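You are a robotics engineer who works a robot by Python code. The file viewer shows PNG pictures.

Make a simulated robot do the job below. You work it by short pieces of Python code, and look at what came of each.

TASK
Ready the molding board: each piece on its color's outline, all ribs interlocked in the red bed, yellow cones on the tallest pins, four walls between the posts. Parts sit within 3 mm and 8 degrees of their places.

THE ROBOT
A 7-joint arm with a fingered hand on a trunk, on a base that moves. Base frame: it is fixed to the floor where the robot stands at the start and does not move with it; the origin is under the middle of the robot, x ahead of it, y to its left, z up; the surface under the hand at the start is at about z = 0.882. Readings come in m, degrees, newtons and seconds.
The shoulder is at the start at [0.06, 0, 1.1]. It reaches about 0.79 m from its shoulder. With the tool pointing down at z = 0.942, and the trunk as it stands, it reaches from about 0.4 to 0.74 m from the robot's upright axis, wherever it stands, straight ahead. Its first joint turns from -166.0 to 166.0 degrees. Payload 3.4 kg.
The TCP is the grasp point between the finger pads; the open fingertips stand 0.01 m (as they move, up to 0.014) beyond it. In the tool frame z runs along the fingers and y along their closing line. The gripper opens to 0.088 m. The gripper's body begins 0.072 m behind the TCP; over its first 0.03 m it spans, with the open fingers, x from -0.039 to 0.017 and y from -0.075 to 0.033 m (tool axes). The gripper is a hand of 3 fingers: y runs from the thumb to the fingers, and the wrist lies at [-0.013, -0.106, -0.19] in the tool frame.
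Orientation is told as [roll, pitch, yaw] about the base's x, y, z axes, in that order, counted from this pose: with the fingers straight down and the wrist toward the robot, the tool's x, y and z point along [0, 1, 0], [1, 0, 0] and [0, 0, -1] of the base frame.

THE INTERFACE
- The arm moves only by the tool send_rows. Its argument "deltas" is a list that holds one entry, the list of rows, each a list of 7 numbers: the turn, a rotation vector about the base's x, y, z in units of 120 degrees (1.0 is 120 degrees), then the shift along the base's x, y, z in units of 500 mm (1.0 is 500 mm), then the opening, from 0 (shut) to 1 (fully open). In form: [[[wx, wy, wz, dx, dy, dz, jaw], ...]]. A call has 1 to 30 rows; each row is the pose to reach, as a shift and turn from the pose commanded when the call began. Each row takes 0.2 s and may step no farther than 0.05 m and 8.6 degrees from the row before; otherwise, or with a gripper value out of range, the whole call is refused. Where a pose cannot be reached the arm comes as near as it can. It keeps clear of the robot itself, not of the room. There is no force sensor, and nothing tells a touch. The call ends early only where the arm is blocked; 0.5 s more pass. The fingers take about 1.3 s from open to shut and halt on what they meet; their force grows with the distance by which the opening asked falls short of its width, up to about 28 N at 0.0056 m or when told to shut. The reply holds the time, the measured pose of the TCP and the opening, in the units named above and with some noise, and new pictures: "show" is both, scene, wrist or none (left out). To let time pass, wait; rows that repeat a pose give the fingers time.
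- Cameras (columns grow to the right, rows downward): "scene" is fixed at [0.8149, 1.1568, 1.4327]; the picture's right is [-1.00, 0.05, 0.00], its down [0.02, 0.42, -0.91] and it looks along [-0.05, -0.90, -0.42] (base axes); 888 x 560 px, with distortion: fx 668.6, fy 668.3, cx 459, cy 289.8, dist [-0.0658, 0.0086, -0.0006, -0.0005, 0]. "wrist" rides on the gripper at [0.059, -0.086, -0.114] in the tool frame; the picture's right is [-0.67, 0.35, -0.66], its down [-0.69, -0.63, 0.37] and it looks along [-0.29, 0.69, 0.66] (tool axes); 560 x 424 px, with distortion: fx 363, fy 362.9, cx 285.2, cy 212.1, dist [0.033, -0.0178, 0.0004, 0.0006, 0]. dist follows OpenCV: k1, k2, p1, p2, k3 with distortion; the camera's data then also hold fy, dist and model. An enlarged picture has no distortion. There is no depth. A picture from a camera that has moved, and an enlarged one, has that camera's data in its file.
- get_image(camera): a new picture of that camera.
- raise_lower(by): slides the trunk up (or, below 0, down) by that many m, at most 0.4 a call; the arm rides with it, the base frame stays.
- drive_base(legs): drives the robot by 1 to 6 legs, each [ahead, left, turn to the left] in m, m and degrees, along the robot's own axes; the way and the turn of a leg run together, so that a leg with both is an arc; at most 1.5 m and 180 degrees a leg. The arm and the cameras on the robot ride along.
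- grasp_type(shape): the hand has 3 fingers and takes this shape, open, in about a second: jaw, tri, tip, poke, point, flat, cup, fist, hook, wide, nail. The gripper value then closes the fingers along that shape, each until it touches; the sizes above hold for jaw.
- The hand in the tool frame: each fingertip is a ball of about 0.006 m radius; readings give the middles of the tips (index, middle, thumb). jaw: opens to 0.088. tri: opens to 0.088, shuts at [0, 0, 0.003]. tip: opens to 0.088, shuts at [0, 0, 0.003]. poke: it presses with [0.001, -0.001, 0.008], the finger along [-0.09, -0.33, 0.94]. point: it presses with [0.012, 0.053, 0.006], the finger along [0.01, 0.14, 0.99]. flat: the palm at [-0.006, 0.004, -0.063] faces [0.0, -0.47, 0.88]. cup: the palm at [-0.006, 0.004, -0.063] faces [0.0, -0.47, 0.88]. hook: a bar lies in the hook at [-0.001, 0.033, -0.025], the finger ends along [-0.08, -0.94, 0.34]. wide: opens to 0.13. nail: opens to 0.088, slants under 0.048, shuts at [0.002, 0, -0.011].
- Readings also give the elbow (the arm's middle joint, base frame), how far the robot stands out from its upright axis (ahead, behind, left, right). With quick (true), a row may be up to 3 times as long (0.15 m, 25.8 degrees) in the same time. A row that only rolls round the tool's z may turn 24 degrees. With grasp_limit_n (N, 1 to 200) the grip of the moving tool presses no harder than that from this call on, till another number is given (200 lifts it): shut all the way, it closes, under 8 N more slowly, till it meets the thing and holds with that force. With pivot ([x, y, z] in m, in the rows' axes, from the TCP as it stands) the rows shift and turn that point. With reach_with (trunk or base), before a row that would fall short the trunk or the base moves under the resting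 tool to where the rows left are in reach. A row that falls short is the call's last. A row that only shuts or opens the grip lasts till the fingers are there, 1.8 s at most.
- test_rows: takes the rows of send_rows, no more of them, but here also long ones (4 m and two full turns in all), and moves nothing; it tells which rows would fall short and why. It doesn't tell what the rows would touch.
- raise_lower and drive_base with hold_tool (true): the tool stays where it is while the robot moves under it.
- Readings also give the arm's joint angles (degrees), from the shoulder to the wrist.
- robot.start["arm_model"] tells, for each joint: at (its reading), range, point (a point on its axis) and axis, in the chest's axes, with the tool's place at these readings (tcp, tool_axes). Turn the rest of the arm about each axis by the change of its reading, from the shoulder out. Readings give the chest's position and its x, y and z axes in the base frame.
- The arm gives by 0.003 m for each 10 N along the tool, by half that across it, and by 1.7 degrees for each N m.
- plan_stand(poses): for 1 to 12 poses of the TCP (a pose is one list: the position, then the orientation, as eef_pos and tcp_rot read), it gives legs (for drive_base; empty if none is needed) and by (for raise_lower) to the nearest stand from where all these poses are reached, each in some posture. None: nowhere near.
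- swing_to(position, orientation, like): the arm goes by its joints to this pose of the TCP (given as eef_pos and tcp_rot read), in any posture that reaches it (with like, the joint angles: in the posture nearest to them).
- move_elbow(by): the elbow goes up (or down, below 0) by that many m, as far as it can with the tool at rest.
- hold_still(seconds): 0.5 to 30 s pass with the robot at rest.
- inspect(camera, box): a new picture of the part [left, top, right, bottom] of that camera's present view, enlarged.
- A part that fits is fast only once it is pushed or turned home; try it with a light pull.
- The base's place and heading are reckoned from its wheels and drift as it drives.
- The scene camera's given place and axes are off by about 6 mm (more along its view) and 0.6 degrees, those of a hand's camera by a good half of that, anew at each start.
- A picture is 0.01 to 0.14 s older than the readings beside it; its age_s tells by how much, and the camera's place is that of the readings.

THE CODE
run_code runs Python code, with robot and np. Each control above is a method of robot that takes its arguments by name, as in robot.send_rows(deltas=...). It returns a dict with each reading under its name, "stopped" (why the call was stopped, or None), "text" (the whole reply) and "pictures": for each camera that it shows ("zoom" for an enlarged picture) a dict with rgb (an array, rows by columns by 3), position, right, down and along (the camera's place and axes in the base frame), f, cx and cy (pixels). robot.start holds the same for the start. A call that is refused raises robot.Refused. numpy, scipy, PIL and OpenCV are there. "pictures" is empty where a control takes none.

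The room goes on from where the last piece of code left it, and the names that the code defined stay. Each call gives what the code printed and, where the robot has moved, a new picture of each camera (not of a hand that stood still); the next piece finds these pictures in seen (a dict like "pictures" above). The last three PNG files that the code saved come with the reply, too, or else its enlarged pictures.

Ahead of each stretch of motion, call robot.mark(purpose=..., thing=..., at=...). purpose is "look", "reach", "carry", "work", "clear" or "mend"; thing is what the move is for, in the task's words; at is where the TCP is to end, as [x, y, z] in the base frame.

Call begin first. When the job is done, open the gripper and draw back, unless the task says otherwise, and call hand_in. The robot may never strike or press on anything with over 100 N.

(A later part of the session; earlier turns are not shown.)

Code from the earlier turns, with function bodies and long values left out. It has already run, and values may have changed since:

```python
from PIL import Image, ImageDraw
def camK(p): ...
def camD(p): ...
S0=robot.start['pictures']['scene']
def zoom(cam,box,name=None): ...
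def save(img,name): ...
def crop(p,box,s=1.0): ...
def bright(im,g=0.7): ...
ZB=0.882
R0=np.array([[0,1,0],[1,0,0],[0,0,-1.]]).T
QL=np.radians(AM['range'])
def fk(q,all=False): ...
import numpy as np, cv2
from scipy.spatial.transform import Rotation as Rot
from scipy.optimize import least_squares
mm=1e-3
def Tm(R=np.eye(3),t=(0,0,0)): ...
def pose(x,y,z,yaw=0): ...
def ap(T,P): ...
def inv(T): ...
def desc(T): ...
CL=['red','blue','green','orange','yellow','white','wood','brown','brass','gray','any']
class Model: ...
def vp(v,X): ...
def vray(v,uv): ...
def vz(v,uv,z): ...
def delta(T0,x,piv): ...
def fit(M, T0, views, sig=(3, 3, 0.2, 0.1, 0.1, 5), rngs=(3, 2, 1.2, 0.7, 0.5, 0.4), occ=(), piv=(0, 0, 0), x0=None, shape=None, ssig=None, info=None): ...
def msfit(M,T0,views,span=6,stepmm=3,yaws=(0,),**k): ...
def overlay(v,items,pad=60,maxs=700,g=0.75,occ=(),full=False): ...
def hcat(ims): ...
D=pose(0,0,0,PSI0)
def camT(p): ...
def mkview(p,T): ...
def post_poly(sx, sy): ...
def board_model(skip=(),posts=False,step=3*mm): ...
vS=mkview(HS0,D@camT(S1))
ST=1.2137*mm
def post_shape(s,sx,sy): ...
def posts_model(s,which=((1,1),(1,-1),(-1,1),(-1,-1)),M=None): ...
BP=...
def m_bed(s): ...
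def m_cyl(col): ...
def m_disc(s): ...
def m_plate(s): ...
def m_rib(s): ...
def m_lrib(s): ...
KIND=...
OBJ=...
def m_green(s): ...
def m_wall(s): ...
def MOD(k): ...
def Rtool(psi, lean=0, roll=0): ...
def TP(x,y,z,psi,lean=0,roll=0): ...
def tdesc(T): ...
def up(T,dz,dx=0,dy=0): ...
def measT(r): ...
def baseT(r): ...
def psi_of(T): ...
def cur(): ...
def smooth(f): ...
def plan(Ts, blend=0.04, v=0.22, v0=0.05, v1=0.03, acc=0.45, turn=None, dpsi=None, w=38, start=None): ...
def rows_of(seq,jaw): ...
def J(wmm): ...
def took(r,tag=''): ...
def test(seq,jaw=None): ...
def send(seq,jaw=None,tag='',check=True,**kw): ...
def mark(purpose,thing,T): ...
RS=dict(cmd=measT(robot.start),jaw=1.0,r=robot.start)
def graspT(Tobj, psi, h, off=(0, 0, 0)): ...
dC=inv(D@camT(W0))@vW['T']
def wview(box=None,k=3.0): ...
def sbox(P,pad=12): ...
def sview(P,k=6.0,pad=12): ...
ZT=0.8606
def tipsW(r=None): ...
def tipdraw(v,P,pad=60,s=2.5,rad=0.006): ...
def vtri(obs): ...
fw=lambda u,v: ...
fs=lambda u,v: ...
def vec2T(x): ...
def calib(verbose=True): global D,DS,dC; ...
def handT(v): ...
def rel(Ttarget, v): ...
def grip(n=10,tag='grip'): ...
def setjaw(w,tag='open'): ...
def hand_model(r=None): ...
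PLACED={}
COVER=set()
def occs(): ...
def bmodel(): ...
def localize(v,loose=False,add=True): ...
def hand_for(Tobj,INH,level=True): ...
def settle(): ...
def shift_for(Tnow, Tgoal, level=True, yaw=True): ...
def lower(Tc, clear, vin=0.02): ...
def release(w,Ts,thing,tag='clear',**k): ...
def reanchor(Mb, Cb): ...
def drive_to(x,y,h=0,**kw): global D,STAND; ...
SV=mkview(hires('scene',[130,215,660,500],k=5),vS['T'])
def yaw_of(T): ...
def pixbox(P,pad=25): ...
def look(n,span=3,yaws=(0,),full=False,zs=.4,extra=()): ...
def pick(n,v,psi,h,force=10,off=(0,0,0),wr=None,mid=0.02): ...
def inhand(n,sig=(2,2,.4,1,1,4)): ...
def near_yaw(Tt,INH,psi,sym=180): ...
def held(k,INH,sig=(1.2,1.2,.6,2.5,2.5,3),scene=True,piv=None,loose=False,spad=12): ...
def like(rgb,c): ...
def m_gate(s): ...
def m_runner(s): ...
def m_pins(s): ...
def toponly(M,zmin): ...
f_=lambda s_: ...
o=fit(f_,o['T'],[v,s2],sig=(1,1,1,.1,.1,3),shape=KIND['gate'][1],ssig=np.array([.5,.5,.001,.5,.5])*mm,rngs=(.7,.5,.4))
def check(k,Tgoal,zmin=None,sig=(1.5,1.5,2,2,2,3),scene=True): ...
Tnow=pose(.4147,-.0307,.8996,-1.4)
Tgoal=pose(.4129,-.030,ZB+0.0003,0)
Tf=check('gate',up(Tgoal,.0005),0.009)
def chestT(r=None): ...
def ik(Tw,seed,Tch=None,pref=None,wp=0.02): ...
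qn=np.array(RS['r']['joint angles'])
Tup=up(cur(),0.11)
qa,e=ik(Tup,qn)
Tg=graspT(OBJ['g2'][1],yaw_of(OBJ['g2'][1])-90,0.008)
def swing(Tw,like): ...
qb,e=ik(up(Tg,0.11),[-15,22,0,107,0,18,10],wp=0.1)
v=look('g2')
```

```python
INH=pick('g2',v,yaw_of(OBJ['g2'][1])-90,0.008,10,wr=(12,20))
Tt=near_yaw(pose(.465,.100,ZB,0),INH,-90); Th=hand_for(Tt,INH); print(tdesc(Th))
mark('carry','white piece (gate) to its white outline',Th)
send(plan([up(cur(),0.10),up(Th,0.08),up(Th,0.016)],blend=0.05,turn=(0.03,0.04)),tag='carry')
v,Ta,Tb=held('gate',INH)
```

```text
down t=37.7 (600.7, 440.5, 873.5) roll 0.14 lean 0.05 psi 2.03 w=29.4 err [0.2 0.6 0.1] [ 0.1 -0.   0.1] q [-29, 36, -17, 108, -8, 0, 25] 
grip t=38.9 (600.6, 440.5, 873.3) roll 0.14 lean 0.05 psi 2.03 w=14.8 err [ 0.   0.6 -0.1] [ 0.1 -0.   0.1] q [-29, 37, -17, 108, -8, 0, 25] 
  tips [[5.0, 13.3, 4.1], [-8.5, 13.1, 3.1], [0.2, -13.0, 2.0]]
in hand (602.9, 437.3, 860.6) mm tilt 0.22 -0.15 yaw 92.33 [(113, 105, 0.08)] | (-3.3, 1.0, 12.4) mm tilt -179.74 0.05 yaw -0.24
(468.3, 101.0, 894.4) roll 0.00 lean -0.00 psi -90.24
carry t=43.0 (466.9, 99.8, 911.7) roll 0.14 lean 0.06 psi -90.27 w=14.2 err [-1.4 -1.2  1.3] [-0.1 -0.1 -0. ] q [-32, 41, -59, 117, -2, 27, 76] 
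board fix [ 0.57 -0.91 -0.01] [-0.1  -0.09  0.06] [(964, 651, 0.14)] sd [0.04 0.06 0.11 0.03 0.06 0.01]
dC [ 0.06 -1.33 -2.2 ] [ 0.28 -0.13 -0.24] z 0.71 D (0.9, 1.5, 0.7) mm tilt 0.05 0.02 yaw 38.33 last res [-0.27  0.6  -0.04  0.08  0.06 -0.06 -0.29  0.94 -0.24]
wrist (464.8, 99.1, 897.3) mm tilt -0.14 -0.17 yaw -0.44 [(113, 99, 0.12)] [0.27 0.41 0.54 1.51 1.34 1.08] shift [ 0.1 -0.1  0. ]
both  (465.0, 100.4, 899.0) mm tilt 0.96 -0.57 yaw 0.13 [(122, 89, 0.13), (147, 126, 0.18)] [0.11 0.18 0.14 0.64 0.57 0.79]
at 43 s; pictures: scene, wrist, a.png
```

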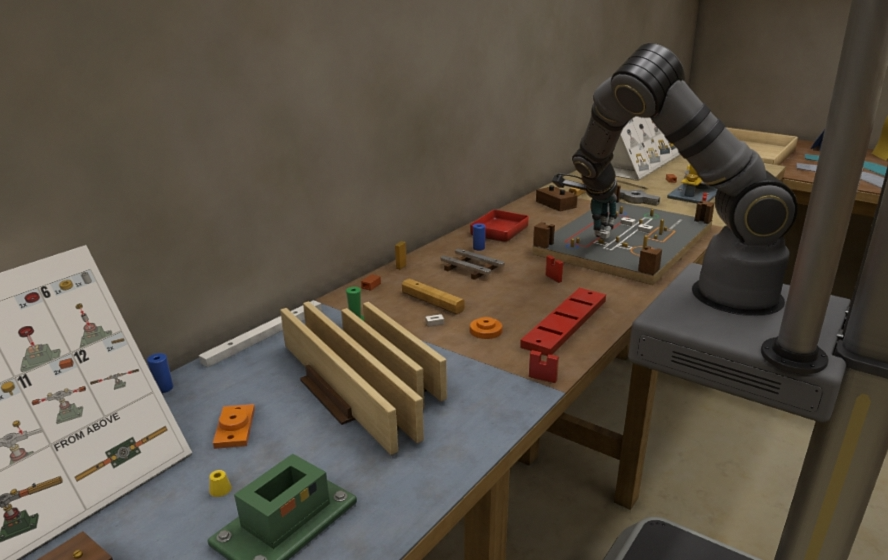

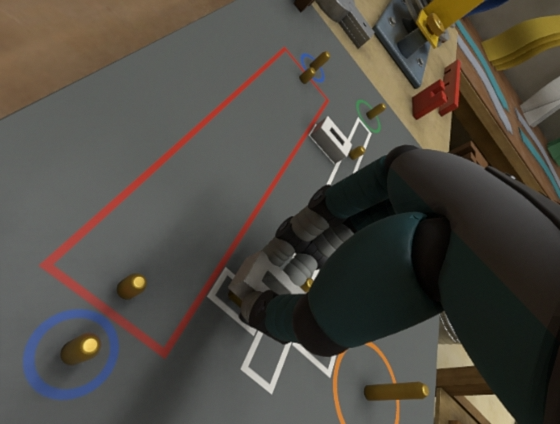

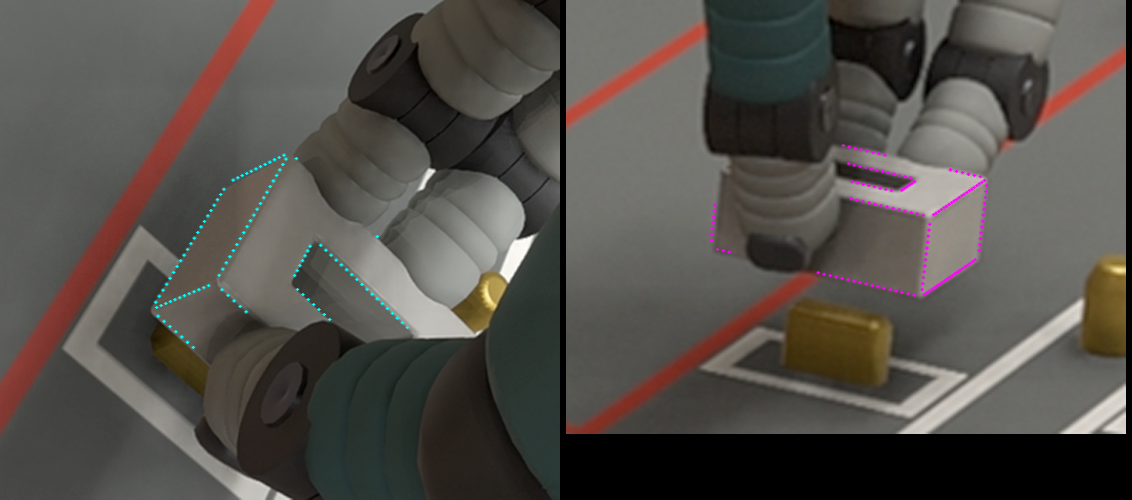

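```python
Tgoal=pose(.4651,.100,ZB+0.0003,yaw_of(Tt))
lower(shift_for(Tb,Tgoal),0.0115)
Tf=check('gate',up(Tgoal,.0005),0.009)
assert abs(Tf[2,3]-0.8827)<0.0008
PLACED['gA']=('gate',Tf); COVER.add('gA')
Tg=graspT(OBJ['g3'][1],yaw_of(OBJ['g3'][1])-90,0.008)
mark('clear','white piece (gate)',up(cur(),0.03)); setjaw(30)
mark('reach','white piece (gate)',Tg)
send(plan([up(cur(),0.085),up(Tg,0.105),up(Tg,0.04)],blend=0.05,turn=(0.04,0.02)),tag='hover')
v=look('g3',full=True)
```

```text
lower t=44.5 (468.7, 100.9, 894.7) roll 0.16 lean 0.07 psi -90.37 w=14.1 err [0.1 0.6 0.9] [-0.1 -0.1  0.1] q [-30, 44, -57, 117, -1, 25, 77] 
board fix [-1.02 -0.12 -2.03] [-0.07 -0.17  0.08] [(907, 675, 0.13)] sd [0.03 0.06 0.1  0.03 0.05 0.01]
dC [ 0.11 -1.31 -2.1 ] [ 0.27 -0.13 -0.19] z 0.58 D (1.0, 0.7, 0.6) mm tilt 0.03 0.02 yaw 38.39 last res [ 0.66  0.14  1.89  0.05  0.13 -0.05 -0.38  0.99 -0.18]
check (465.4, 100.8, 883.0) mm tilt 0.18 -0.09 yaw 0.73 [(62, 56, 0.08), (75, 73, 0.1)] [0.33 0.22 0.14 0.63 0.91 0.98]
open t=45.7 (469.1, 100.4, 893.2) roll 0.17 lean 0.09 psi -90.31 w=29.4 err [ 0.6  0.  -0.5] [-0.1 -0.1  0.1] q [-30, 44, -56, 117, -1, 25, 77] 
hover t=49.4 (567.8, 578.9, 911.0) roll -0.31 lean -0.03 psi -38.01 w=30.2 err [-0.5 -0.3 -0.6] [-0.2  0.2  0. ] q [-70, 53, -44, 83, -4, 46, 83] 
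g3 (568.1, 579.7, 860.5) mm tilt 0.00 -0.00 yaw 51.91 moved [ 1.2  1.3 -0.1] [(207, 195, 0.11)] [0.12 0.23 0.37 0.05 0.05 0.45]
at 49 s; pictures: scene, wrist, a.png
```

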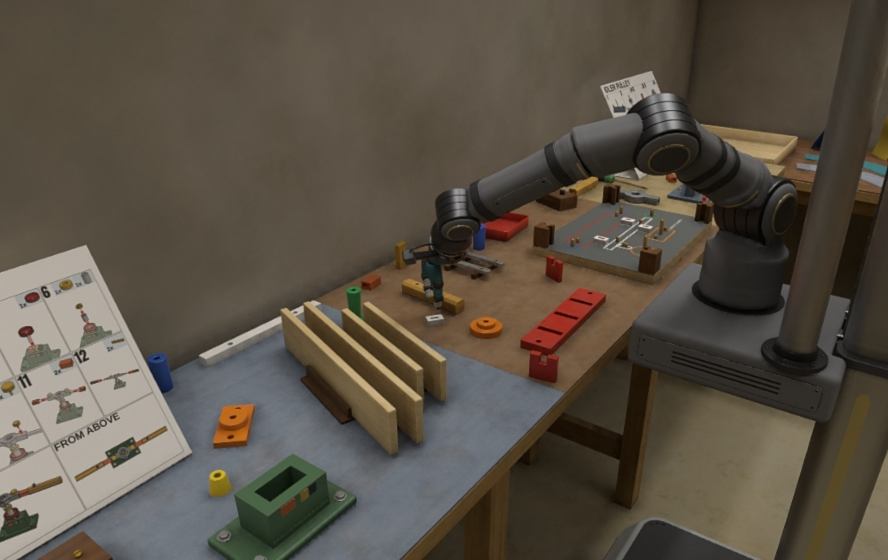

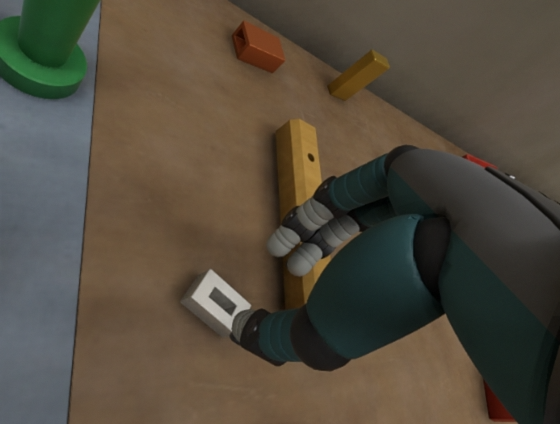

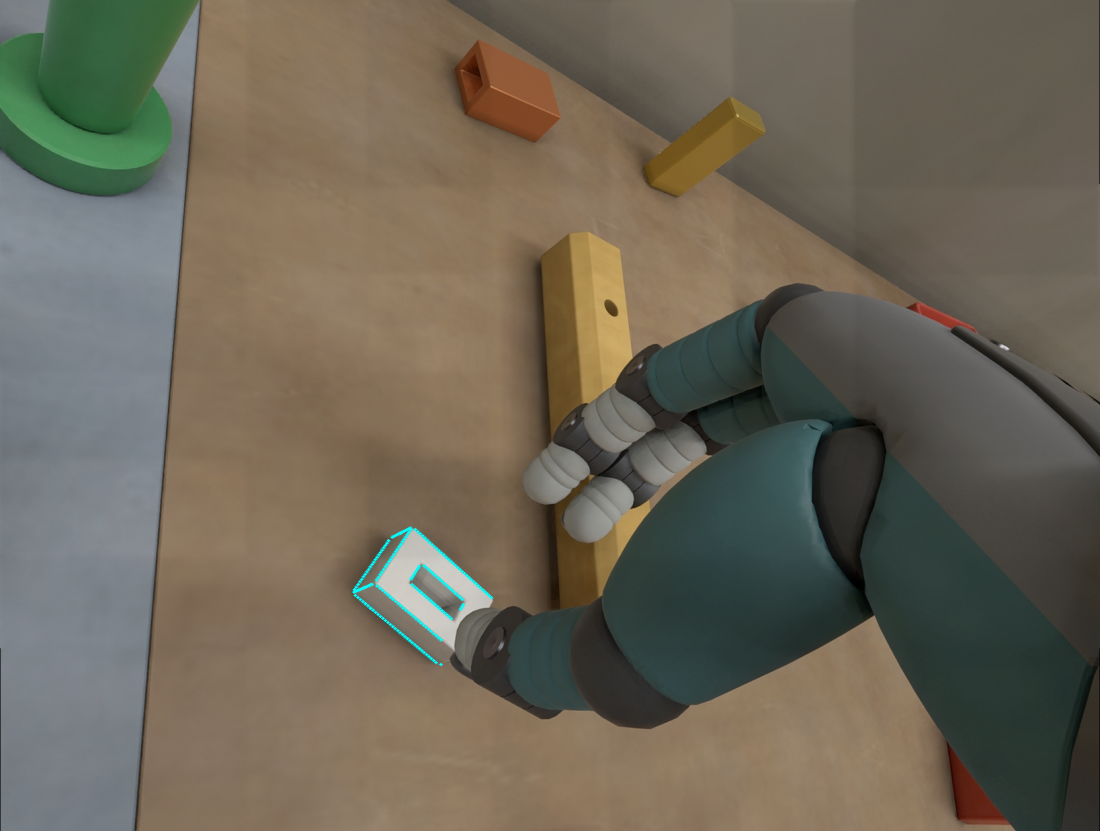

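```python
sc=1100/v['rgb'].shape[1]
print(vz(v,np.array([(85,100)])/sc,ZT+.009))
wl=[(MOD('gate'),np.eye(4),0)][:0]
KIND['green'][1]=np.array([18,9,10,14,66,4.5])*mm
o=msfit(MOD('green'),pose(.681,.662,ZT),[v,SV],span=3,sig=(8,8,.3,.01,.01,.001))
o=fit(m_green,o['T'],[v,SV],sig=(5,5,.3,.01,.01,.001),shape=KIND['green'][1],ssig=np.full(6,3*mm),rngs=(3,2,1.5,1,.7,.5)); print(desc(o['T']),o['shape']/mm,o['stats'])
KIND['green'][1]=o['shape']; OBJ['green']=['green',o['T']]
save(hcat([overlay(q,[(MOD('green'),o['T'],(255,0,255))],pad=30,maxs=400) for q in (v,SV)]),'b.png')
INH=pick('g3',v,yaw_of(OBJ['g3'][1])-90,0.008,10,wr=(12,20))
Tt=near_yaw(pose(.413,.090,ZB,0),INH,-90); Th=hand_for(Tt,INH); print(tdesc(Th))
mark('carry','white piece (gate) to its white outline',Th)
send(plan([up(cur(),0.10),up(Th,0.08),up(Th,0.016)],blend=0.05,turn=(0.03,0.04)),tag='carry')
v,Ta,Tb=held('gate',INH,sig=(1.5,1.5,1,2.5,2.5,3))
```

```text
[0.6812 0.665  0.8696]
(677.6, 665.1, 860.7) mm tilt -0.00 0.00 yaw -0.00 [17.5774 12.7384  9.1023 12.8418 69.2642  4.3483] [(165, 126, 0.12), (338, 150, 0.18)]
down t=51.5 (569.3, 578.4, 873.8) roll -0.21 lean -0.03 psi -38.01 w=30.2 err [-0.7 -2.4 -0.1] [-0.1  0.2  0.1] q [-69, 58, -42, 82, -3, 43, 85] 
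grip t=53.0 (569.3, 578.4, 873.9) roll -0.21 lean -0.03 psi -38.01 w=15.6 err [-0.7 -2.4  0. ] [-0.1  0.2  0.1] q [-69, 58, -42, 82, -3, 43, 85] 
  tips [[5.4, 13.0, 2.9], [-9.4, 12.8, 2.2], [0.6, -13.7, 2.3]]
in hand (569.2, 576.8, 860.6) mm tilt 0.23 -0.18 yaw 51.02 [(118, 115, 0.11)] | (-2.2, 1.4, 12.3) mm tilt -179.88 0.42 yaw 0.90
(415.2, 91.5, 894.3) roll 0.00 lean -0.00 psi -89.10
carry t=56.9 (414.4, 91.6, 911.0) roll -0.23 lean -0.01 psi -89.01 w=15.2 err [-0.8  0.2  0.6] [0.  0.2 0.1] q [-34, 34, -63, 129, -12, 19, 79] 
board fix [ 0.51 -0.24  0.42] [ 0.03  0.04 -0.  ] [(1000, 867, 0.15)] sd [0.05 0.06 0.09 0.03 0.05 0.02]
dC [ 0.11 -1.33 -2.14] [ 0.28 -0.14 -0.21] z 0.63 D (1.0, 1.0, 0.6) mm tilt 0.04 0.02 yaw 38.36 last res [-0.35  0.19 -0.34 -0.02 -0.03 -0.   -0.32  1.   -0.22]
wrist (413.2, 89.9, 898.5) mm tilt 1.11 -0.00 yaw -0.02 [(117, 109, 0.12)] [0.34 0.59 0.81 1.25 0.97 0.91] shift [0.3 0.1 0.1]
both  (413.6, 90.4, 899.5) mm tilt 1.06 -0.07 yaw 0.36 [(122, 115, 0.11), (138, 116, 0.22)] [0.08 0.16 0.13 0.88 0.57 0.7 ]
at 57 s; pictures: scene, wrist, b.png, a.png
```

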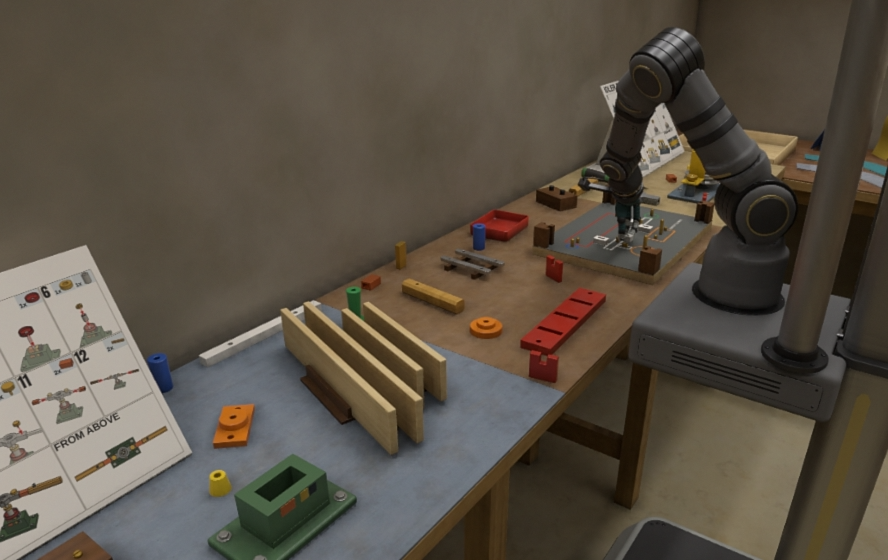

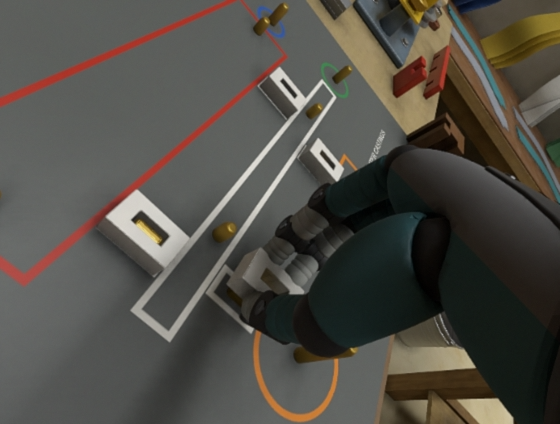

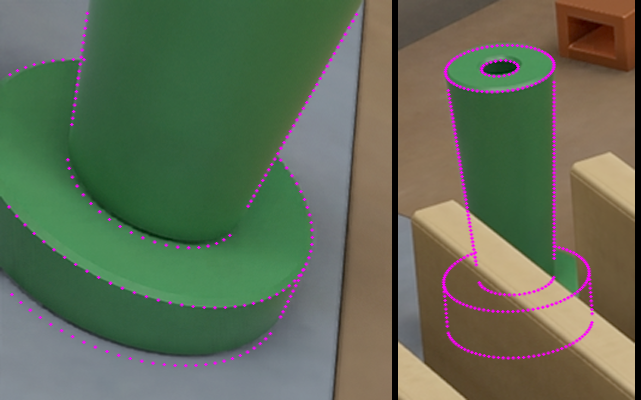

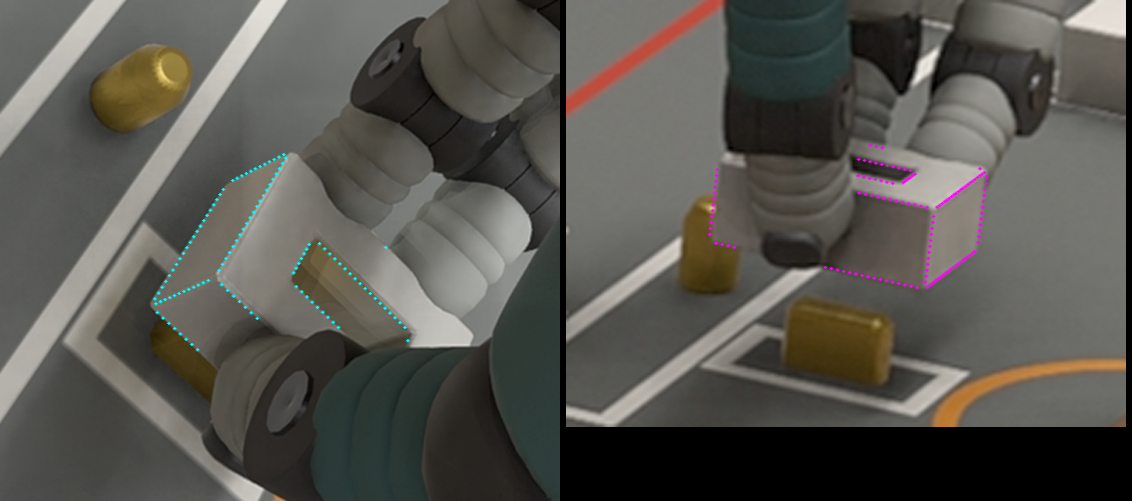

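```python
Tgoal=pose(.4129,.090,ZB+0.0003,yaw_of(Tt))
lower(shift_for(Tb,Tgoal),0.0115)
Tf=check('gate',up(Tgoal,.0005),0.009)
assert abs(Tf[2,3]-0.8827)<0.0008
PLACED['gC']=('gate',Tf); COVER.add('gC')
Tg=graspT(OBJ['disc'][1],-45,0.008)
mark('clear','white piece (gate)',up(cur(),0.03)); setjaw(30)
mark('reach','orange disc',Tg)
seq=plan([up(cur(),0.085),up(Tg,0.105),up(Tg,0.04)],blend=0.05,turn=(0.04,0.02))
send(seq,[J(30) if (i<4) else J(72) for i in range(len(seq))],tag='hover')
v=look('disc')
```

```text
lower t=58.3 (414.7, 91.2, 893.4) roll -0.24 lean -0.12 psi -89.54 w=15.2 err [0.1 0.3 0.3] [ 0.1  0.2 -0. ] q [-31, 37, -60, 129, -10, 17, 80] 
board fix [0.94 0.76 0.25] [-0.01 -0.06  0.05] [(896, 778, 0.15)] sd [0.04 0.06 0.09 0.03 0.05 0.02]
dC [ 0.11 -1.24 -2.2 ] [ 0.31 -0.16 -0.24] z 0.62 D (1.2, 1.4, 0.6) mm tilt 0.04 0.01 yaw 38.32 last res [-0.8  -0.64 -0.22  0.01  0.05 -0.04 -0.29  0.95 -0.22]
check (412.8, 90.4, 882.6) mm tilt -0.03 -0.05 yaw 0.15 [(71, 70, 0.06), (63, 62, 0.13)] [0.36 0.25 0.17 0.79 1.11 0.99]
open t=59.7 (414.9, 91.4, 893.0) roll -0.23 lean -0.12 psi -89.58 w=30.8 err [ 0.1  0.3 -0.1] [ 0.1  0.2 -0. ] q [-31, 37, -60, 129, -10, 17, 80] 
hover t=63.4 (477.2, 552.0, 910.7) roll 0.09 lean 0.06 psi -45.28 w=71.1 err [ 0.6 -0.  -0.9] [ 0.  -0.1 -0.3] q [-92, 47, -56, 106, 0, 44, 91] 
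<string>:87: RuntimeWarning: divide by zero encountered in scalar divide
disc (478.3, 551.3, 860.3) mm tilt 0.01 0.00 yaw 0.00 moved [ 3.2 -0.  -0.3] [(345, 252, 0.2)] [0.11 0.2  0.3  0.05 0.05 0.  ]
at 63 s; pictures: scene, wrist, a.png
```

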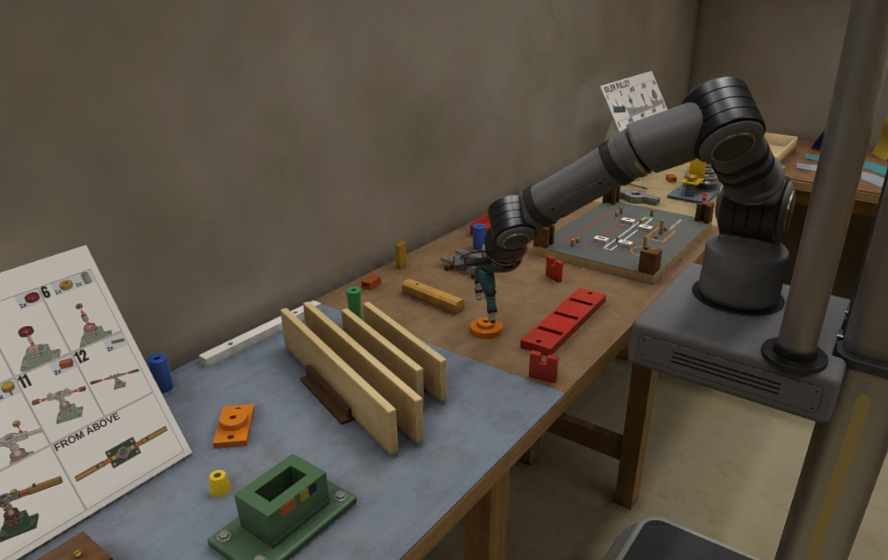

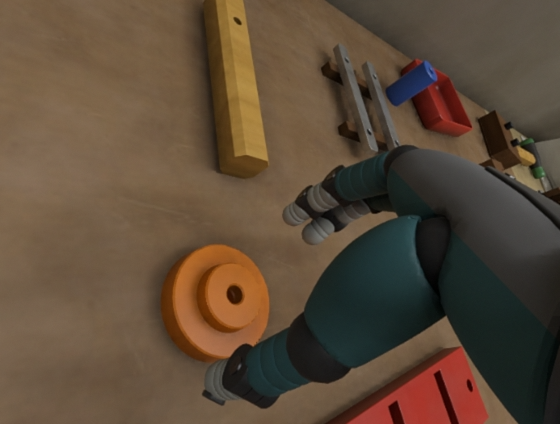

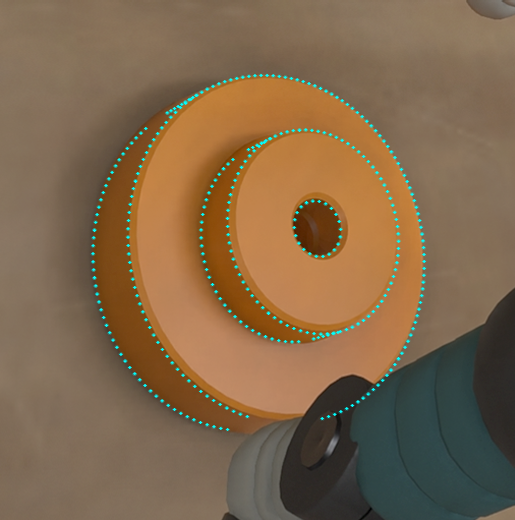

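```python
def lathe(prof,col,hole=None,step=ST,wts=None):
    # prof: (r,z) from the bottom rim up the outside and inwards over the top
    M=Model(col,step); Z_=np.array([0,0,1.]); n=len(prof); prof=np.array(prof,float)
    d=np.diff(prof,axis=0); d/=np.linalg.norm(d,axis=1,keepdims=True)
    for i,(r,z) in enumerate(prof):
        w=1.0 if wts is None else wts[i]
        if w==0: continue
        P,T,e=M.circ((0,0,z),r); F=[]
        if i<n-1: F+=[d[i,1]*e-d[i,0]*Z_, d[i,0]*e+d[i,1]*Z_]
        if i>0: F+=[d[i-1,1]*e-d[i-1,0]*Z_, -d[i-1,0]*e-d[i-1,1]*Z_]
        M._add(P,T,*F,w=w)
    for i in range(n-1):
        (r0,z0),(r1,z1)=prof[i],prof[i+1]
        if z1-z0>3*mm: M.fr.append((0,0,z0,z1,r0,r1+1e-7,CL.index(col)))
        if z1-z0>0.2*mm: M.solids.append(('f',0,0,z0,z1,r0,r1))
    return M
def m_disc(s):
    r0,h0,r1,h1,hr,c,hc=s
    return lathe([(r0,0),(r0,h0-c),(r0-c,h0),(r1,h0),(r1,h1-c),(r1-c,h1),(hr+hc,h1),(hr,h1-hc)],'orange',wts=[.5,1,1,.3,1,1,1,1])
sd_=sview([OBJ['disc'][1][:3,3]]); sd_['occ']=v['occ']
# line the scene picture up with this wrist view on the disc alone
o=fit(m_disc,OBJ['disc'][1],[v],sig=(3,3,.01,.05,.05,.001),shape=np.array([28.3,12,16.2,20,4.4,1,.8])*mm,ssig=np.array([.5,1,.5,1,.3,.3,.3])*mm,rngs=(.8,.6,.5,.4,.3)); print(desc(o['T']),o['shape']/mm,o['stats'])
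o2=fit(m_disc,pose(.4751,.5513,ZT),[sd_],sig=(3,3,.01,.05,.05,.001),shape=o['shape'],ssig=np.array([.5,1,.5,1,.3,.3,.3])*mm,rngs=(1,.8,.6,.5,.4)); print(desc(o2['T']),o2['shape']/mm,o2['stats'])
save(hcat([overlay(v,[(m_disc(o['shape']),o['T'],(0,255,255))],pad=20,maxs=600),overlay(sd_,[(m_disc(o2['shape']),o2['T'],(0,255,255))],pad=20,maxs=600)]),'a.png')
```

```text
(478.7, 550.7, 860.3) mm tilt 0.01 0.00 yaw 0.00 [28.674  11.1037 15.9454 19.9202  4.5399  0.7762  0.8161] [(584, 463, 0.1)]
(475.9, 550.1, 860.6) mm tilt -0.00 -0.00 yaw 0.00 [28.672  11.127  15.9605 19.9091  4.4859  0.7692  0.7859] [(483, 286, 0.2)]
at 63 s; pictures: a.png
```

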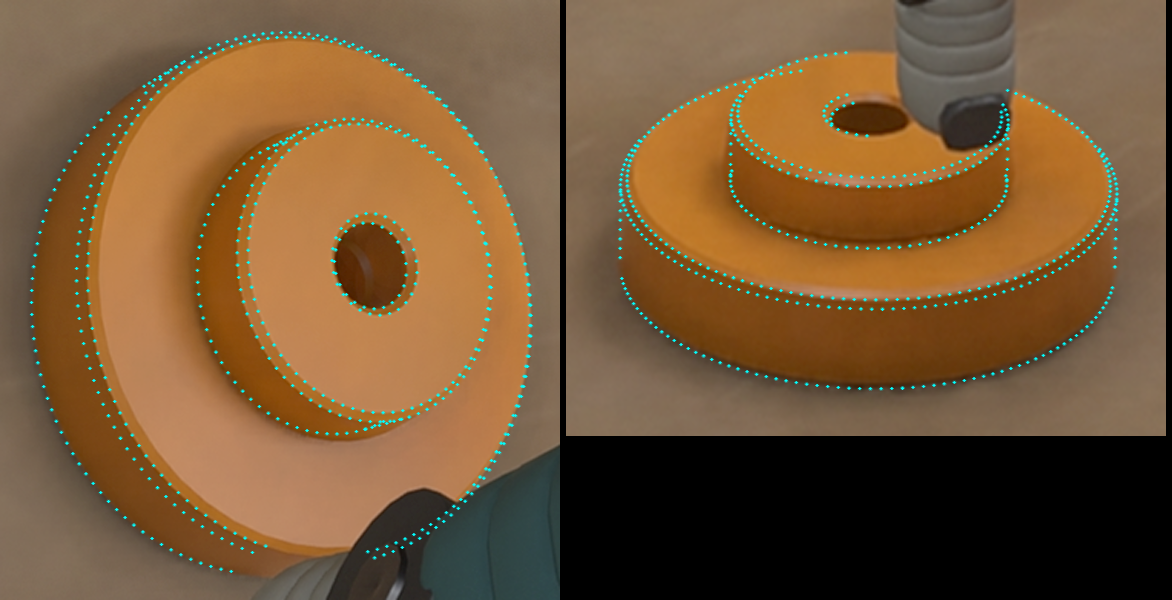

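```python
def m_disc(s):
    r0,rt,h0,r1,h1,hr,c=s
    return lathe([(r0,0.7*mm),(rt,h0-c),(rt-c,h0),(r1+.2*mm,h0),(r1,h1-c),(r1-c,h1),(hr+c,h1),(hr,h1-c)],'orange',wts=[.5,1,1,.3,1,1,1,1])
o=fit(m_disc,o['T'],[v],sig=(3,3,.01,.05,.05,.001),shape=np.array([28.8,28.4,11.9,15.95,19.9,4.5,.8])*mm,ssig=np.array([.5,.5,.3,.5,.3,.3,.2])*mm,rngs=(.5,.4,.3,.3)); print(desc(o['T']),o['shape']/mm,o['stats'])
o2=fit(m_disc,o2['T'],[sd_],sig=(3,3,.01,.05,.05,.001),shape=o['shape'],ssig=np.array([.5,.5,.3,.5,.3,.3,.2])*mm,rngs=(.8,.6,.5,.4)); print(desc(o2['T']),o2['shape']/mm,o2['stats'])
save(hcat([overlay(v,[(m_disc(o['shape']),o['T'],(0,255,255))],pad=20,maxs=450),overlay(sd_,[(m_disc(o2['shape']),o2['T'],(0,255,255))],pad=20,maxs=450)]),'a.png')
```

```text
(478.7, 550.7, 860.3) mm tilt 0.01 0.00 yaw 0.00 [28.9053 27.962  11.9339 15.9568 19.8722  4.5584  0.796 ] [(587, 529, 0.09)]
(475.9, 550.1, 860.6) mm tilt -0.00 -0.00 yaw 0.00 [28.8447 27.9198 11.8711 15.9584 19.8707  4.4879  0.7769] [(482, 369, 0.17)]
at 63 s; pictures: a.png
```

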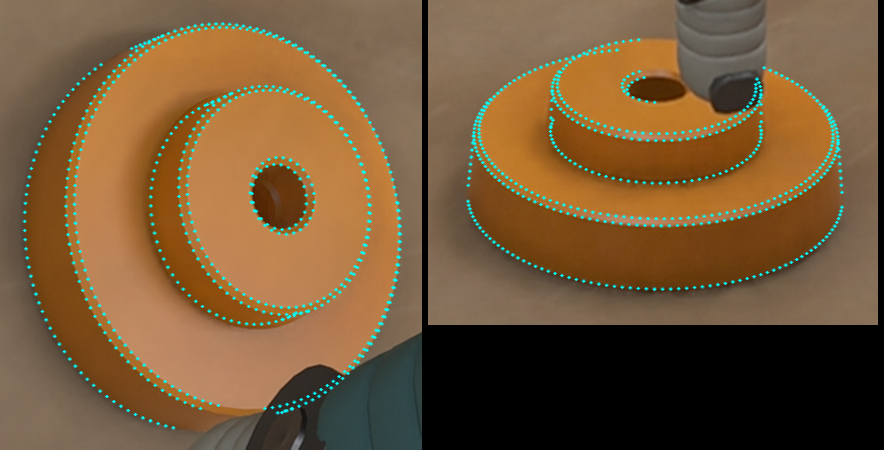

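```python
KIND['disc']=[m_disc,np.array([28.9,27.96,11.93,15.96,19.9,4.55,.8])*mm]; OBJ['disc'][1]=o['T']
INH=pick('disc',v,-45,0.008,14,wr=(50,60))
def hand_at(P,INH,psi):
    T=TP(0,0,0,psi); T[:3,3]=np.array(P)-T[:3,:3]@INH[:3,3]; return T
Th=hand_at((.368,.090,ZB),INH,-80); print(tdesc(Th))
mark('carry','orange disc to its orange outline',Th)
send(plan([up(cur(),0.105),up(Th,0.088),up(Th,0.043)],blend=0.04,turn=(0.03,0.03)),tag='carry')
v,Ta,Tb=held('disc',INH,sig=(1.5,1.5,1,2.5,2.5,3))
```

```text
down t=64.5 (479.6, 550.2, 873.1) roll -0.01 lean 0.06 psi -44.68 w=71.1 err [-0.7 -0.5  1. ] [-0.1 -0.   0.1] q [-88, 52, -52, 105, 2, 39, 92] 
grip t=66.0 (479.4, 550.2, 873.3) roll -0.01 lean 0.06 psi -44.68 w=49.7 err [-1.  -0.5  1.2] [-0.1 -0.   0.1] q [-88, 52, -52, 105, 2, 39, 92] 
  tips [[4.7, 30.2, 4.3], [-10.0, 30.9, 3.2], [0.2, -31.0, 3.1]]
Traceback (most recent call last):
  File "code44", line 3, in <module>
    INH=pick('disc',v,-45,0.008,14,wr=(50,60))
  File "code31", line 6, in pick
    if wr: assert wr[0]<r['width']*1000<wr[1]
                  ^^^^^^^^^^^^^^^^^^^^^^^^^^^
AssertionError
at 66 s; pictures: scene, wrist
```

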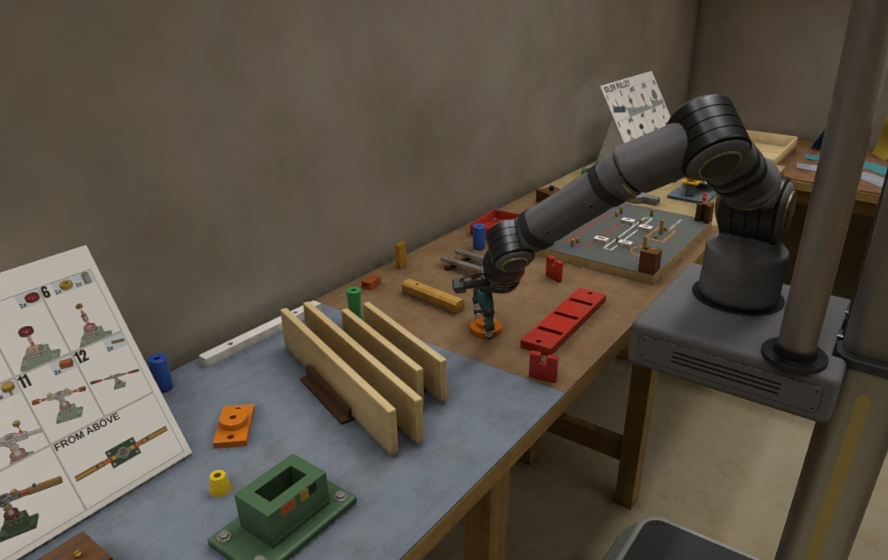

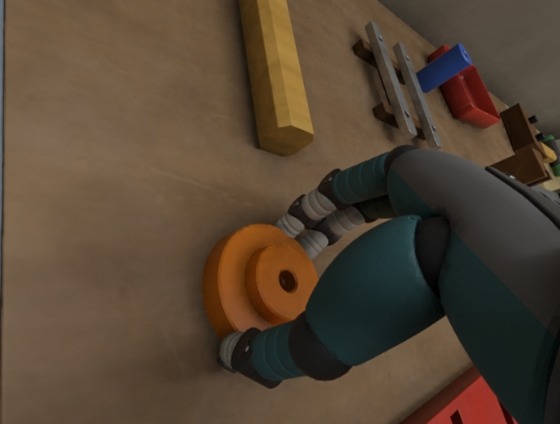

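```python
INH=inhand('disc',sig=(2,2,2,2,2,1))
s=sview([cur()[:3,3]]); s['occ']=[]
vg=wview([190,190,350,390],k=3)
save(hcat([RS['ingrip'],bright(crop(dict(s),[280,150,620,400],2)['rgb']),bright(vg['rgb'])]),'a.png')
r=robot.get_image(camera='wrist')
```

```text
in hand (479.7, 550.8, 860.3) mm tilt -0.06 0.03 yaw -0.00 [(359, 332, 0.06)] | (-1.8, 0.5, 11.8) mm tilt 179.90 -0.26 yaw 45.19
at 66 s; pictures: a.png
```

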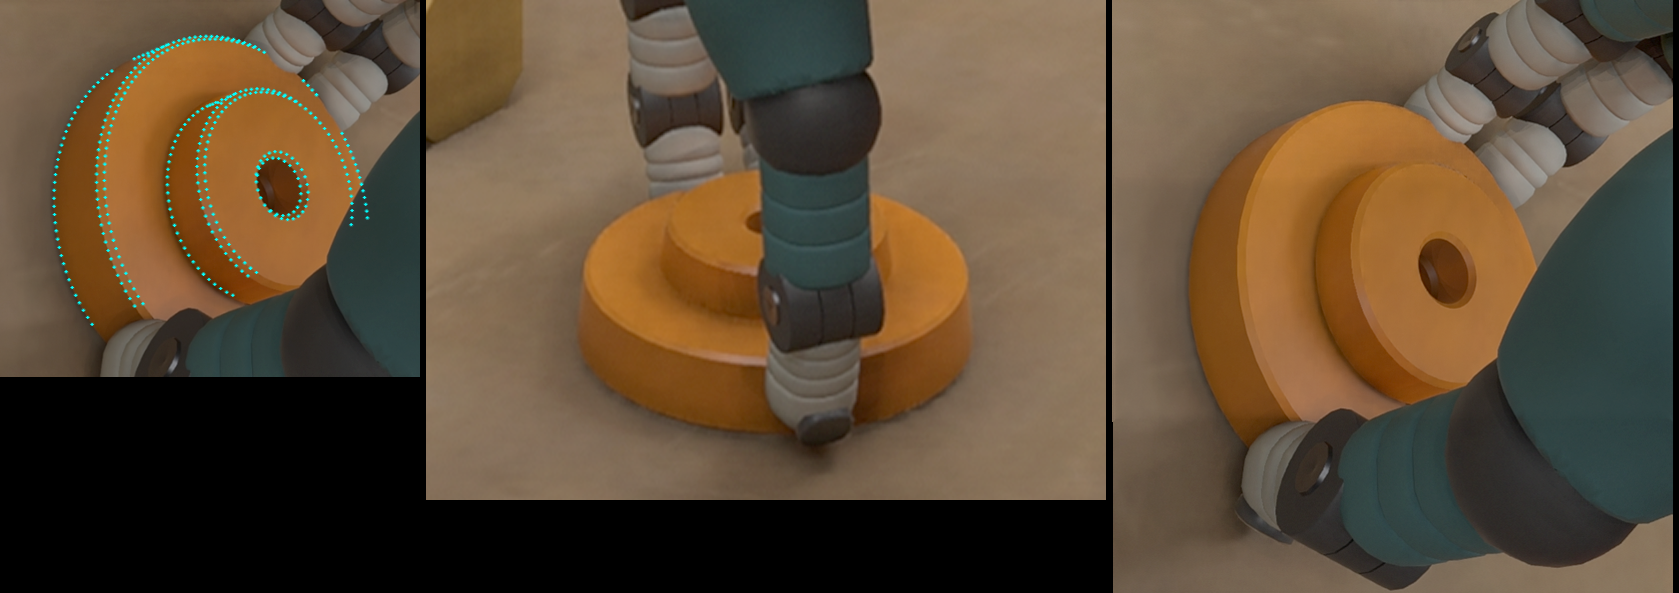

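```python
def hand_at(P,INH,psi):
    T=TP(0,0,0,psi); T[:3,3]=np.array(P)-T[:3,:3]@INH[:3,3]; return T
Th=hand_at((.368,.090,ZB),INH,-80); print(tdesc(Th))
mark('carry','orange disc to its orange outline',Th)
send(plan([up(cur(),0.105),up(Th,0.088),up(Th,0.043)],blend=0.04,turn=(0.03,0.03)),tag='carry')
v,Ta,Tb=held('disc',INH,sig=(1.5,1.5,1,2.5,2.5,3))
```

```text
(369.7, 90.8, 893.8) roll 0.00 lean -0.00 psi -80.00
carry t=69.7 (368.7, 92.0, 936.5) roll 0.07 lean -0.02 psi -80.18 w=47.3 err [-1.   1.2 -0.3] [ 0.  -0.1 -0.2] q [-46, 15, -79, 141, -50, 17, 97] 
board fix [-1.14 -0.32 -0.05] [ 0.05  0.04 -0.04] [(1011, 823, 0.15)] sd [0.06 0.08 0.18 0.03 0.05 0.02]
dC [ 0.11 -1.31 -2.17] [ 0.27 -0.14 -0.21] z 0.63 D (1.1, 1.0, 0.6) mm tilt 0.04 0.01 yaw 38.37 last res [ 0.99  0.22  0.07 -0.05 -0.04  0.04 -0.34  0.95 -0.22]
wrist (368.1, 91.0, 924.6) mm tilt -1.06 1.24 yaw -35.19 [(365, 336, 0.07)] [0.1  0.3  0.35 0.33 0.38 0.  ] shift [0.5 0.5 0.2]
both  (368.0, 90.6, 924.2) mm tilt -1.24 1.11 yaw -35.19 [(361, 335, 0.09), (336, 263, 0.18)] [0.05 0.1  0.08 0.17 0.17 0.  ]
at 70 s; pictures: scene, wrist, a.png
```

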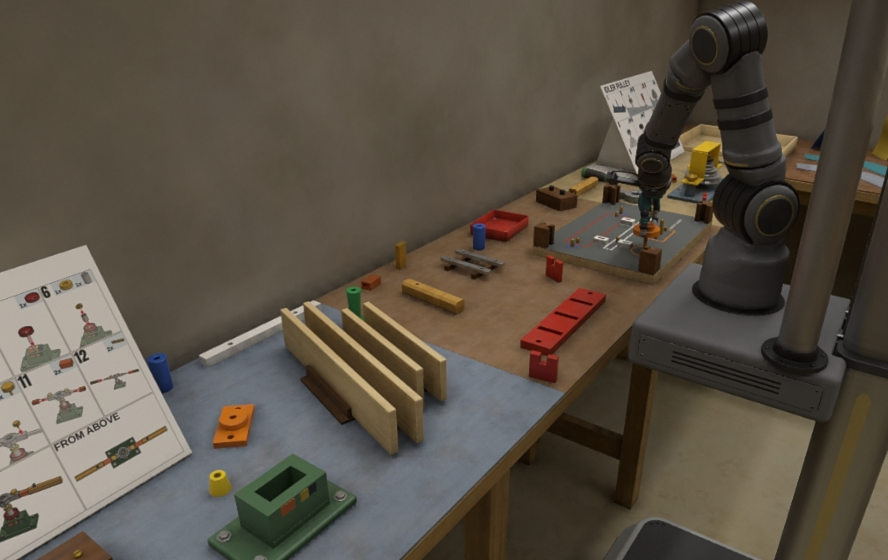

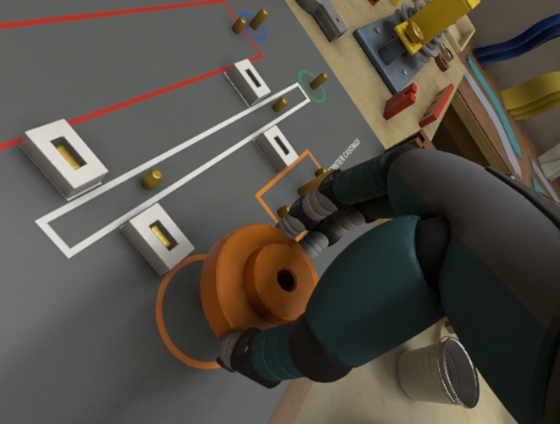

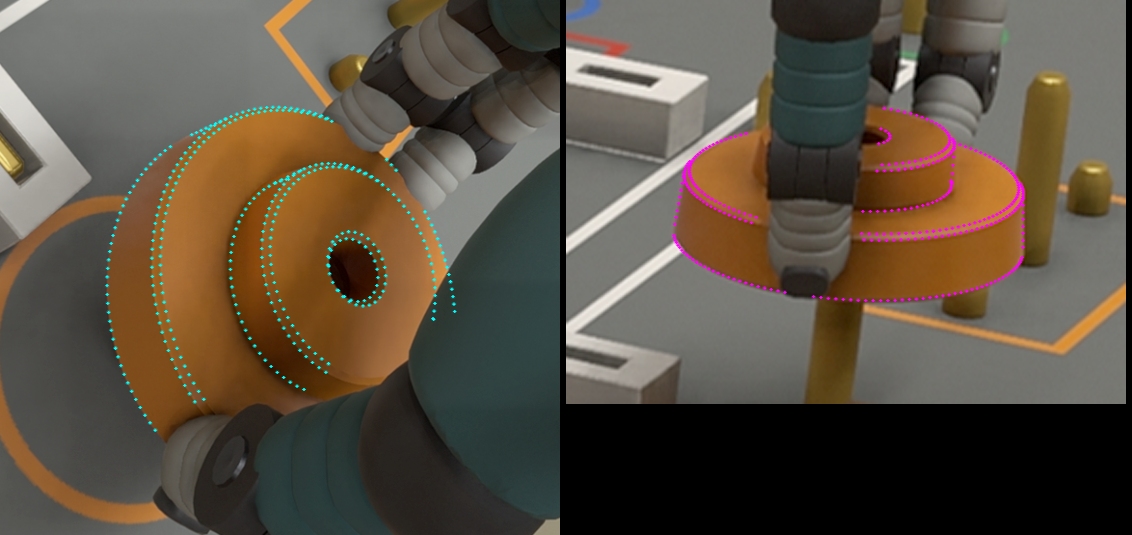

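```python
def upright(Tn,P):
    z=Tn[:3,2]; ax=np.cross(z,[0,0,1.]); Rm=Rot.from_rotvec(ax/max(np.linalg.norm(ax),1e-9)*np.arccos(np.clip(z[2],-1,1))).as_matrix(); return Tm(Rm@Tn[:3,:3],P)
Tgoal=upright(Tb,(.3679,.090,ZB-0.0004))
lower(shift_for(Tb,Tgoal,level=False),0.038,vin=0.028)
Tf=check('disc',up(Tgoal,.0005))
```

```text
lower t=72.0 (368.4, 89.7, 894.5) roll 1.77 lean -0.23 psi -80.13 w=46.5 err [-0.7 -0.4  0.4] [ 0.2 -0.1 -0.2] q [-34, 30, -67, 142, -46, 2, 102] 
board fix [-0.79 -0.52 -0.32] [ 0.16 -0.21 -0.01] [(815, 710, 0.16)] sd [0.06 0.12 0.17 0.03 0.06 0.02]
dC [ 0.18 -1.37 -2.15] [ 0.24 -0.14 -0.17] z 0.5 D (1.2, 0.6, 0.5) mm tilt 0.03 0.00 yaw 38.42 last res [ 0.59  0.39  0.35 -0.15  0.19  0.02 -0.39  0.95 -0.24]
check (368.0, 89.5, 882.2) mm tilt 0.22 -0.00 yaw -35.18 [(312, 287, 0.09), (224, 157, 0.21)] [0.07 0.14 0.1  0.2  0.2  0.  ]
at 72 s; pictures: scene, wrist, a.png
```

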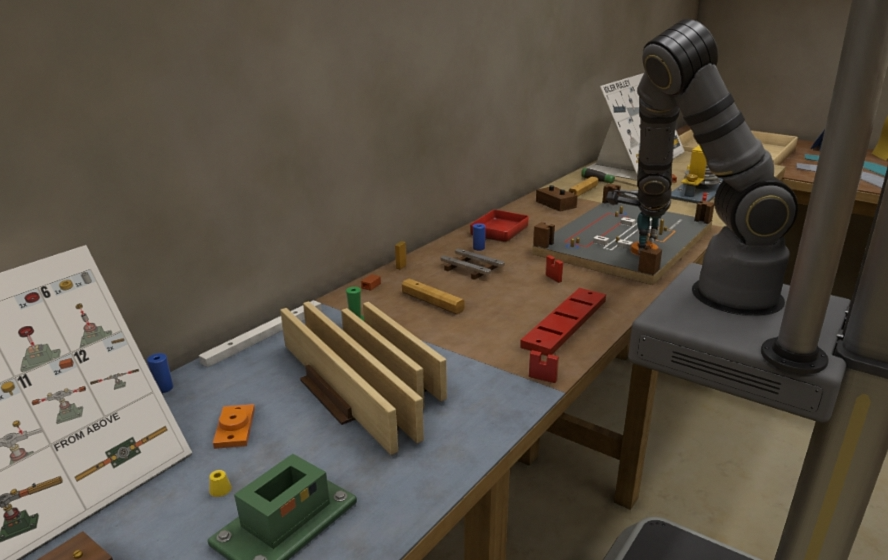

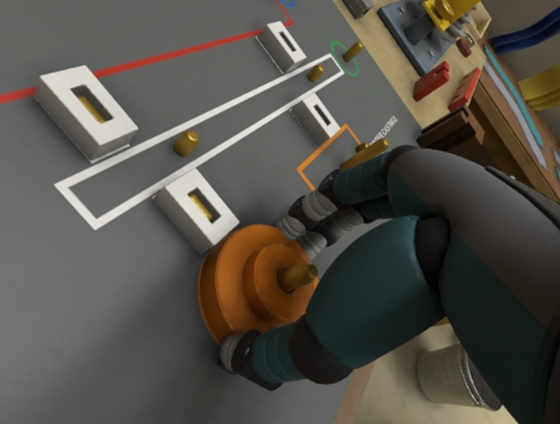

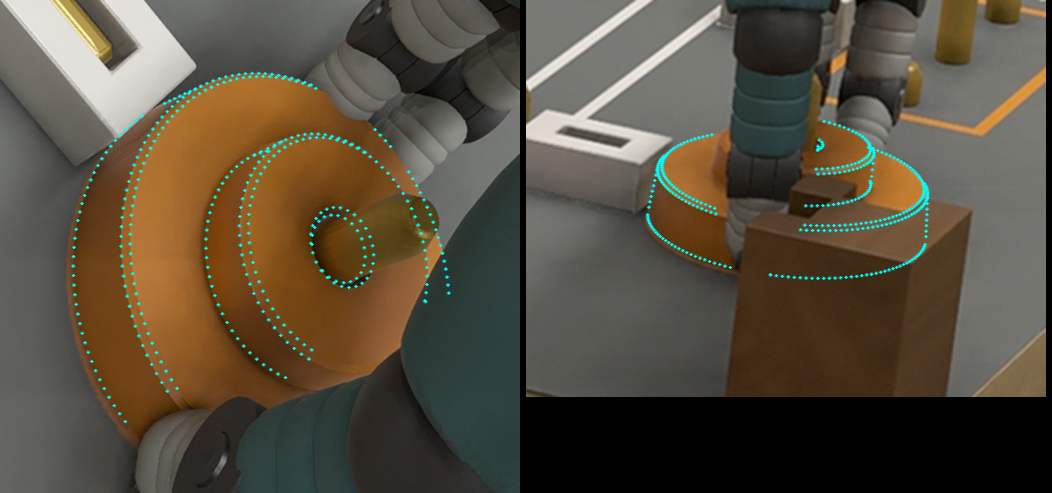

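```python
PLACED['disc']=('disc',Tf); COVER.add('disc')
import glob
fs_=sorted(glob.glob('pics/*wrist*')); print(len(fs_),fs_[:6])
K_=zoom('scene',[620,0,800,140]); vk=mkview(K_,vS['T']); save(bright(K_['rgb'],0.5),'a.png')
```

```text
52 ['pics/000_wrist.json', 'pics/000_wrist.png', 'pics/001_wrist.json', 'pics/001_wrist.png', 'pics/059_wrist.json', 'pics/059_wrist.png']
at 72 s; pictures: a.png
```

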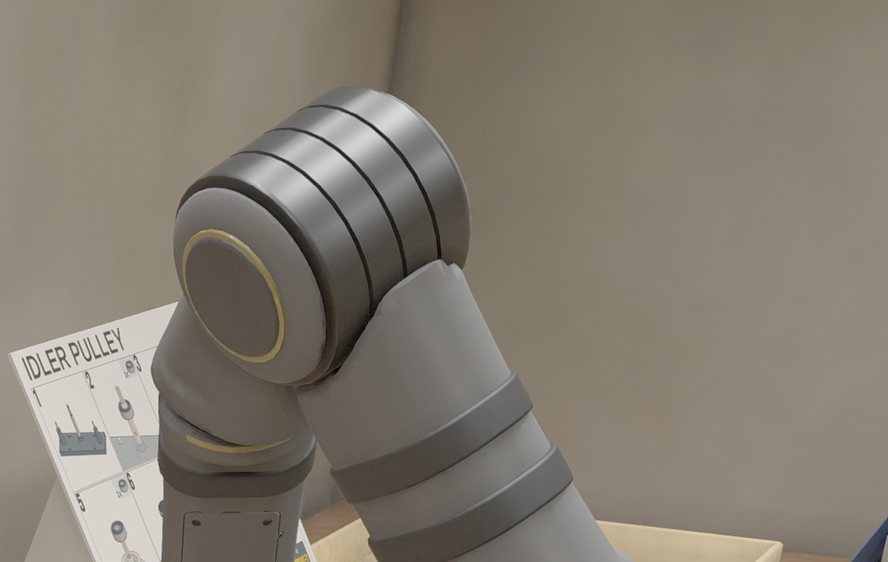

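```python
import json
d=vray(vk,(400,20))[0]; o_=vS['T'][:3,3]; print([(Y,round((o_+d*(Y-o_[1])/d[1])[0],3)) for Y in (-1.5,-1.8,-2.1,-2.4)])
def loadpic(f):
    j=json.load(open(f)); j={k:(np.array(v) if isinstance(v,list) else v) for k,v in j.items()}; j['rgb']=np.array(Image.open(f[:-5]+'.png').convert('RGB')); return j
WP=[loadpic(f) for f in fs_ if f.endswith('json')]
def wallimg(p,Tc,X,yr=(-0.2,0.9),zr=(0.90,1.15),res_=0.003):
    yy=np.arange(yr[1],yr[0],-res_);zz=np.arange(zr[1],zr[0],-res_);YY,ZZ=np.meshgrid(yy,zz);P=np.stack([np.full_like(YY,X),YY,ZZ],-1).reshape(-1,3)
    Xc=ap(inv(Tc),P); ok=(Xc[:,2]>0.05)&(np.hypot(Xc[:,0],Xc[:,1])<1.1*Xc[:,2])
    uv=cv2.projectPoints(Xc,np.zeros(3),np.zeros(3),camK(p),camD(p))[0].reshape(len(zz),len(yy),2).astype(np.float32)
    im=cv2.remap(p['rgb'],uv[...,0],uv[...,1],cv2.INTER_LINEAR).astype(np.float32); im[~ok.reshape(im.shape[:2])]=0; return im
ims=[]
for p in [S0]+[WP[i] for i in (0,6,7,12)]:
    Tc=vS['T'] if p is S0 else D@camT(p)@dC; print(np.round(Tc[:3,3],2))
    im=wallimg(p,Tc,0.85); g=np.log(im.mean(2)+1); hp=cv2.GaussianBlur(g,(0,0),1.5)-cv2.GaussianBlur(g,(0,0),14)
    ims.append(np.clip(128+hp*2500,0,255).astype(np.uint8))
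save(cv2.resize(np.vstack(ims),None,fx=2,fy=2),'a.png')
```

```text
[(-1.5, np.float64(0.8)), (-1.8, np.float64(0.891)), (-2.1, np.float64(0.981)), (-2.4, np.float64(1.072))]
[-0.08  1.41  1.43]
[ 0.27 -0.09  1.33]
[ 0.27 -0.09  1.33]
[ 0.27 -0.09  1.33]
[ 0.4  -0.13  1.01]
at 72 s; pictures: a.png
```

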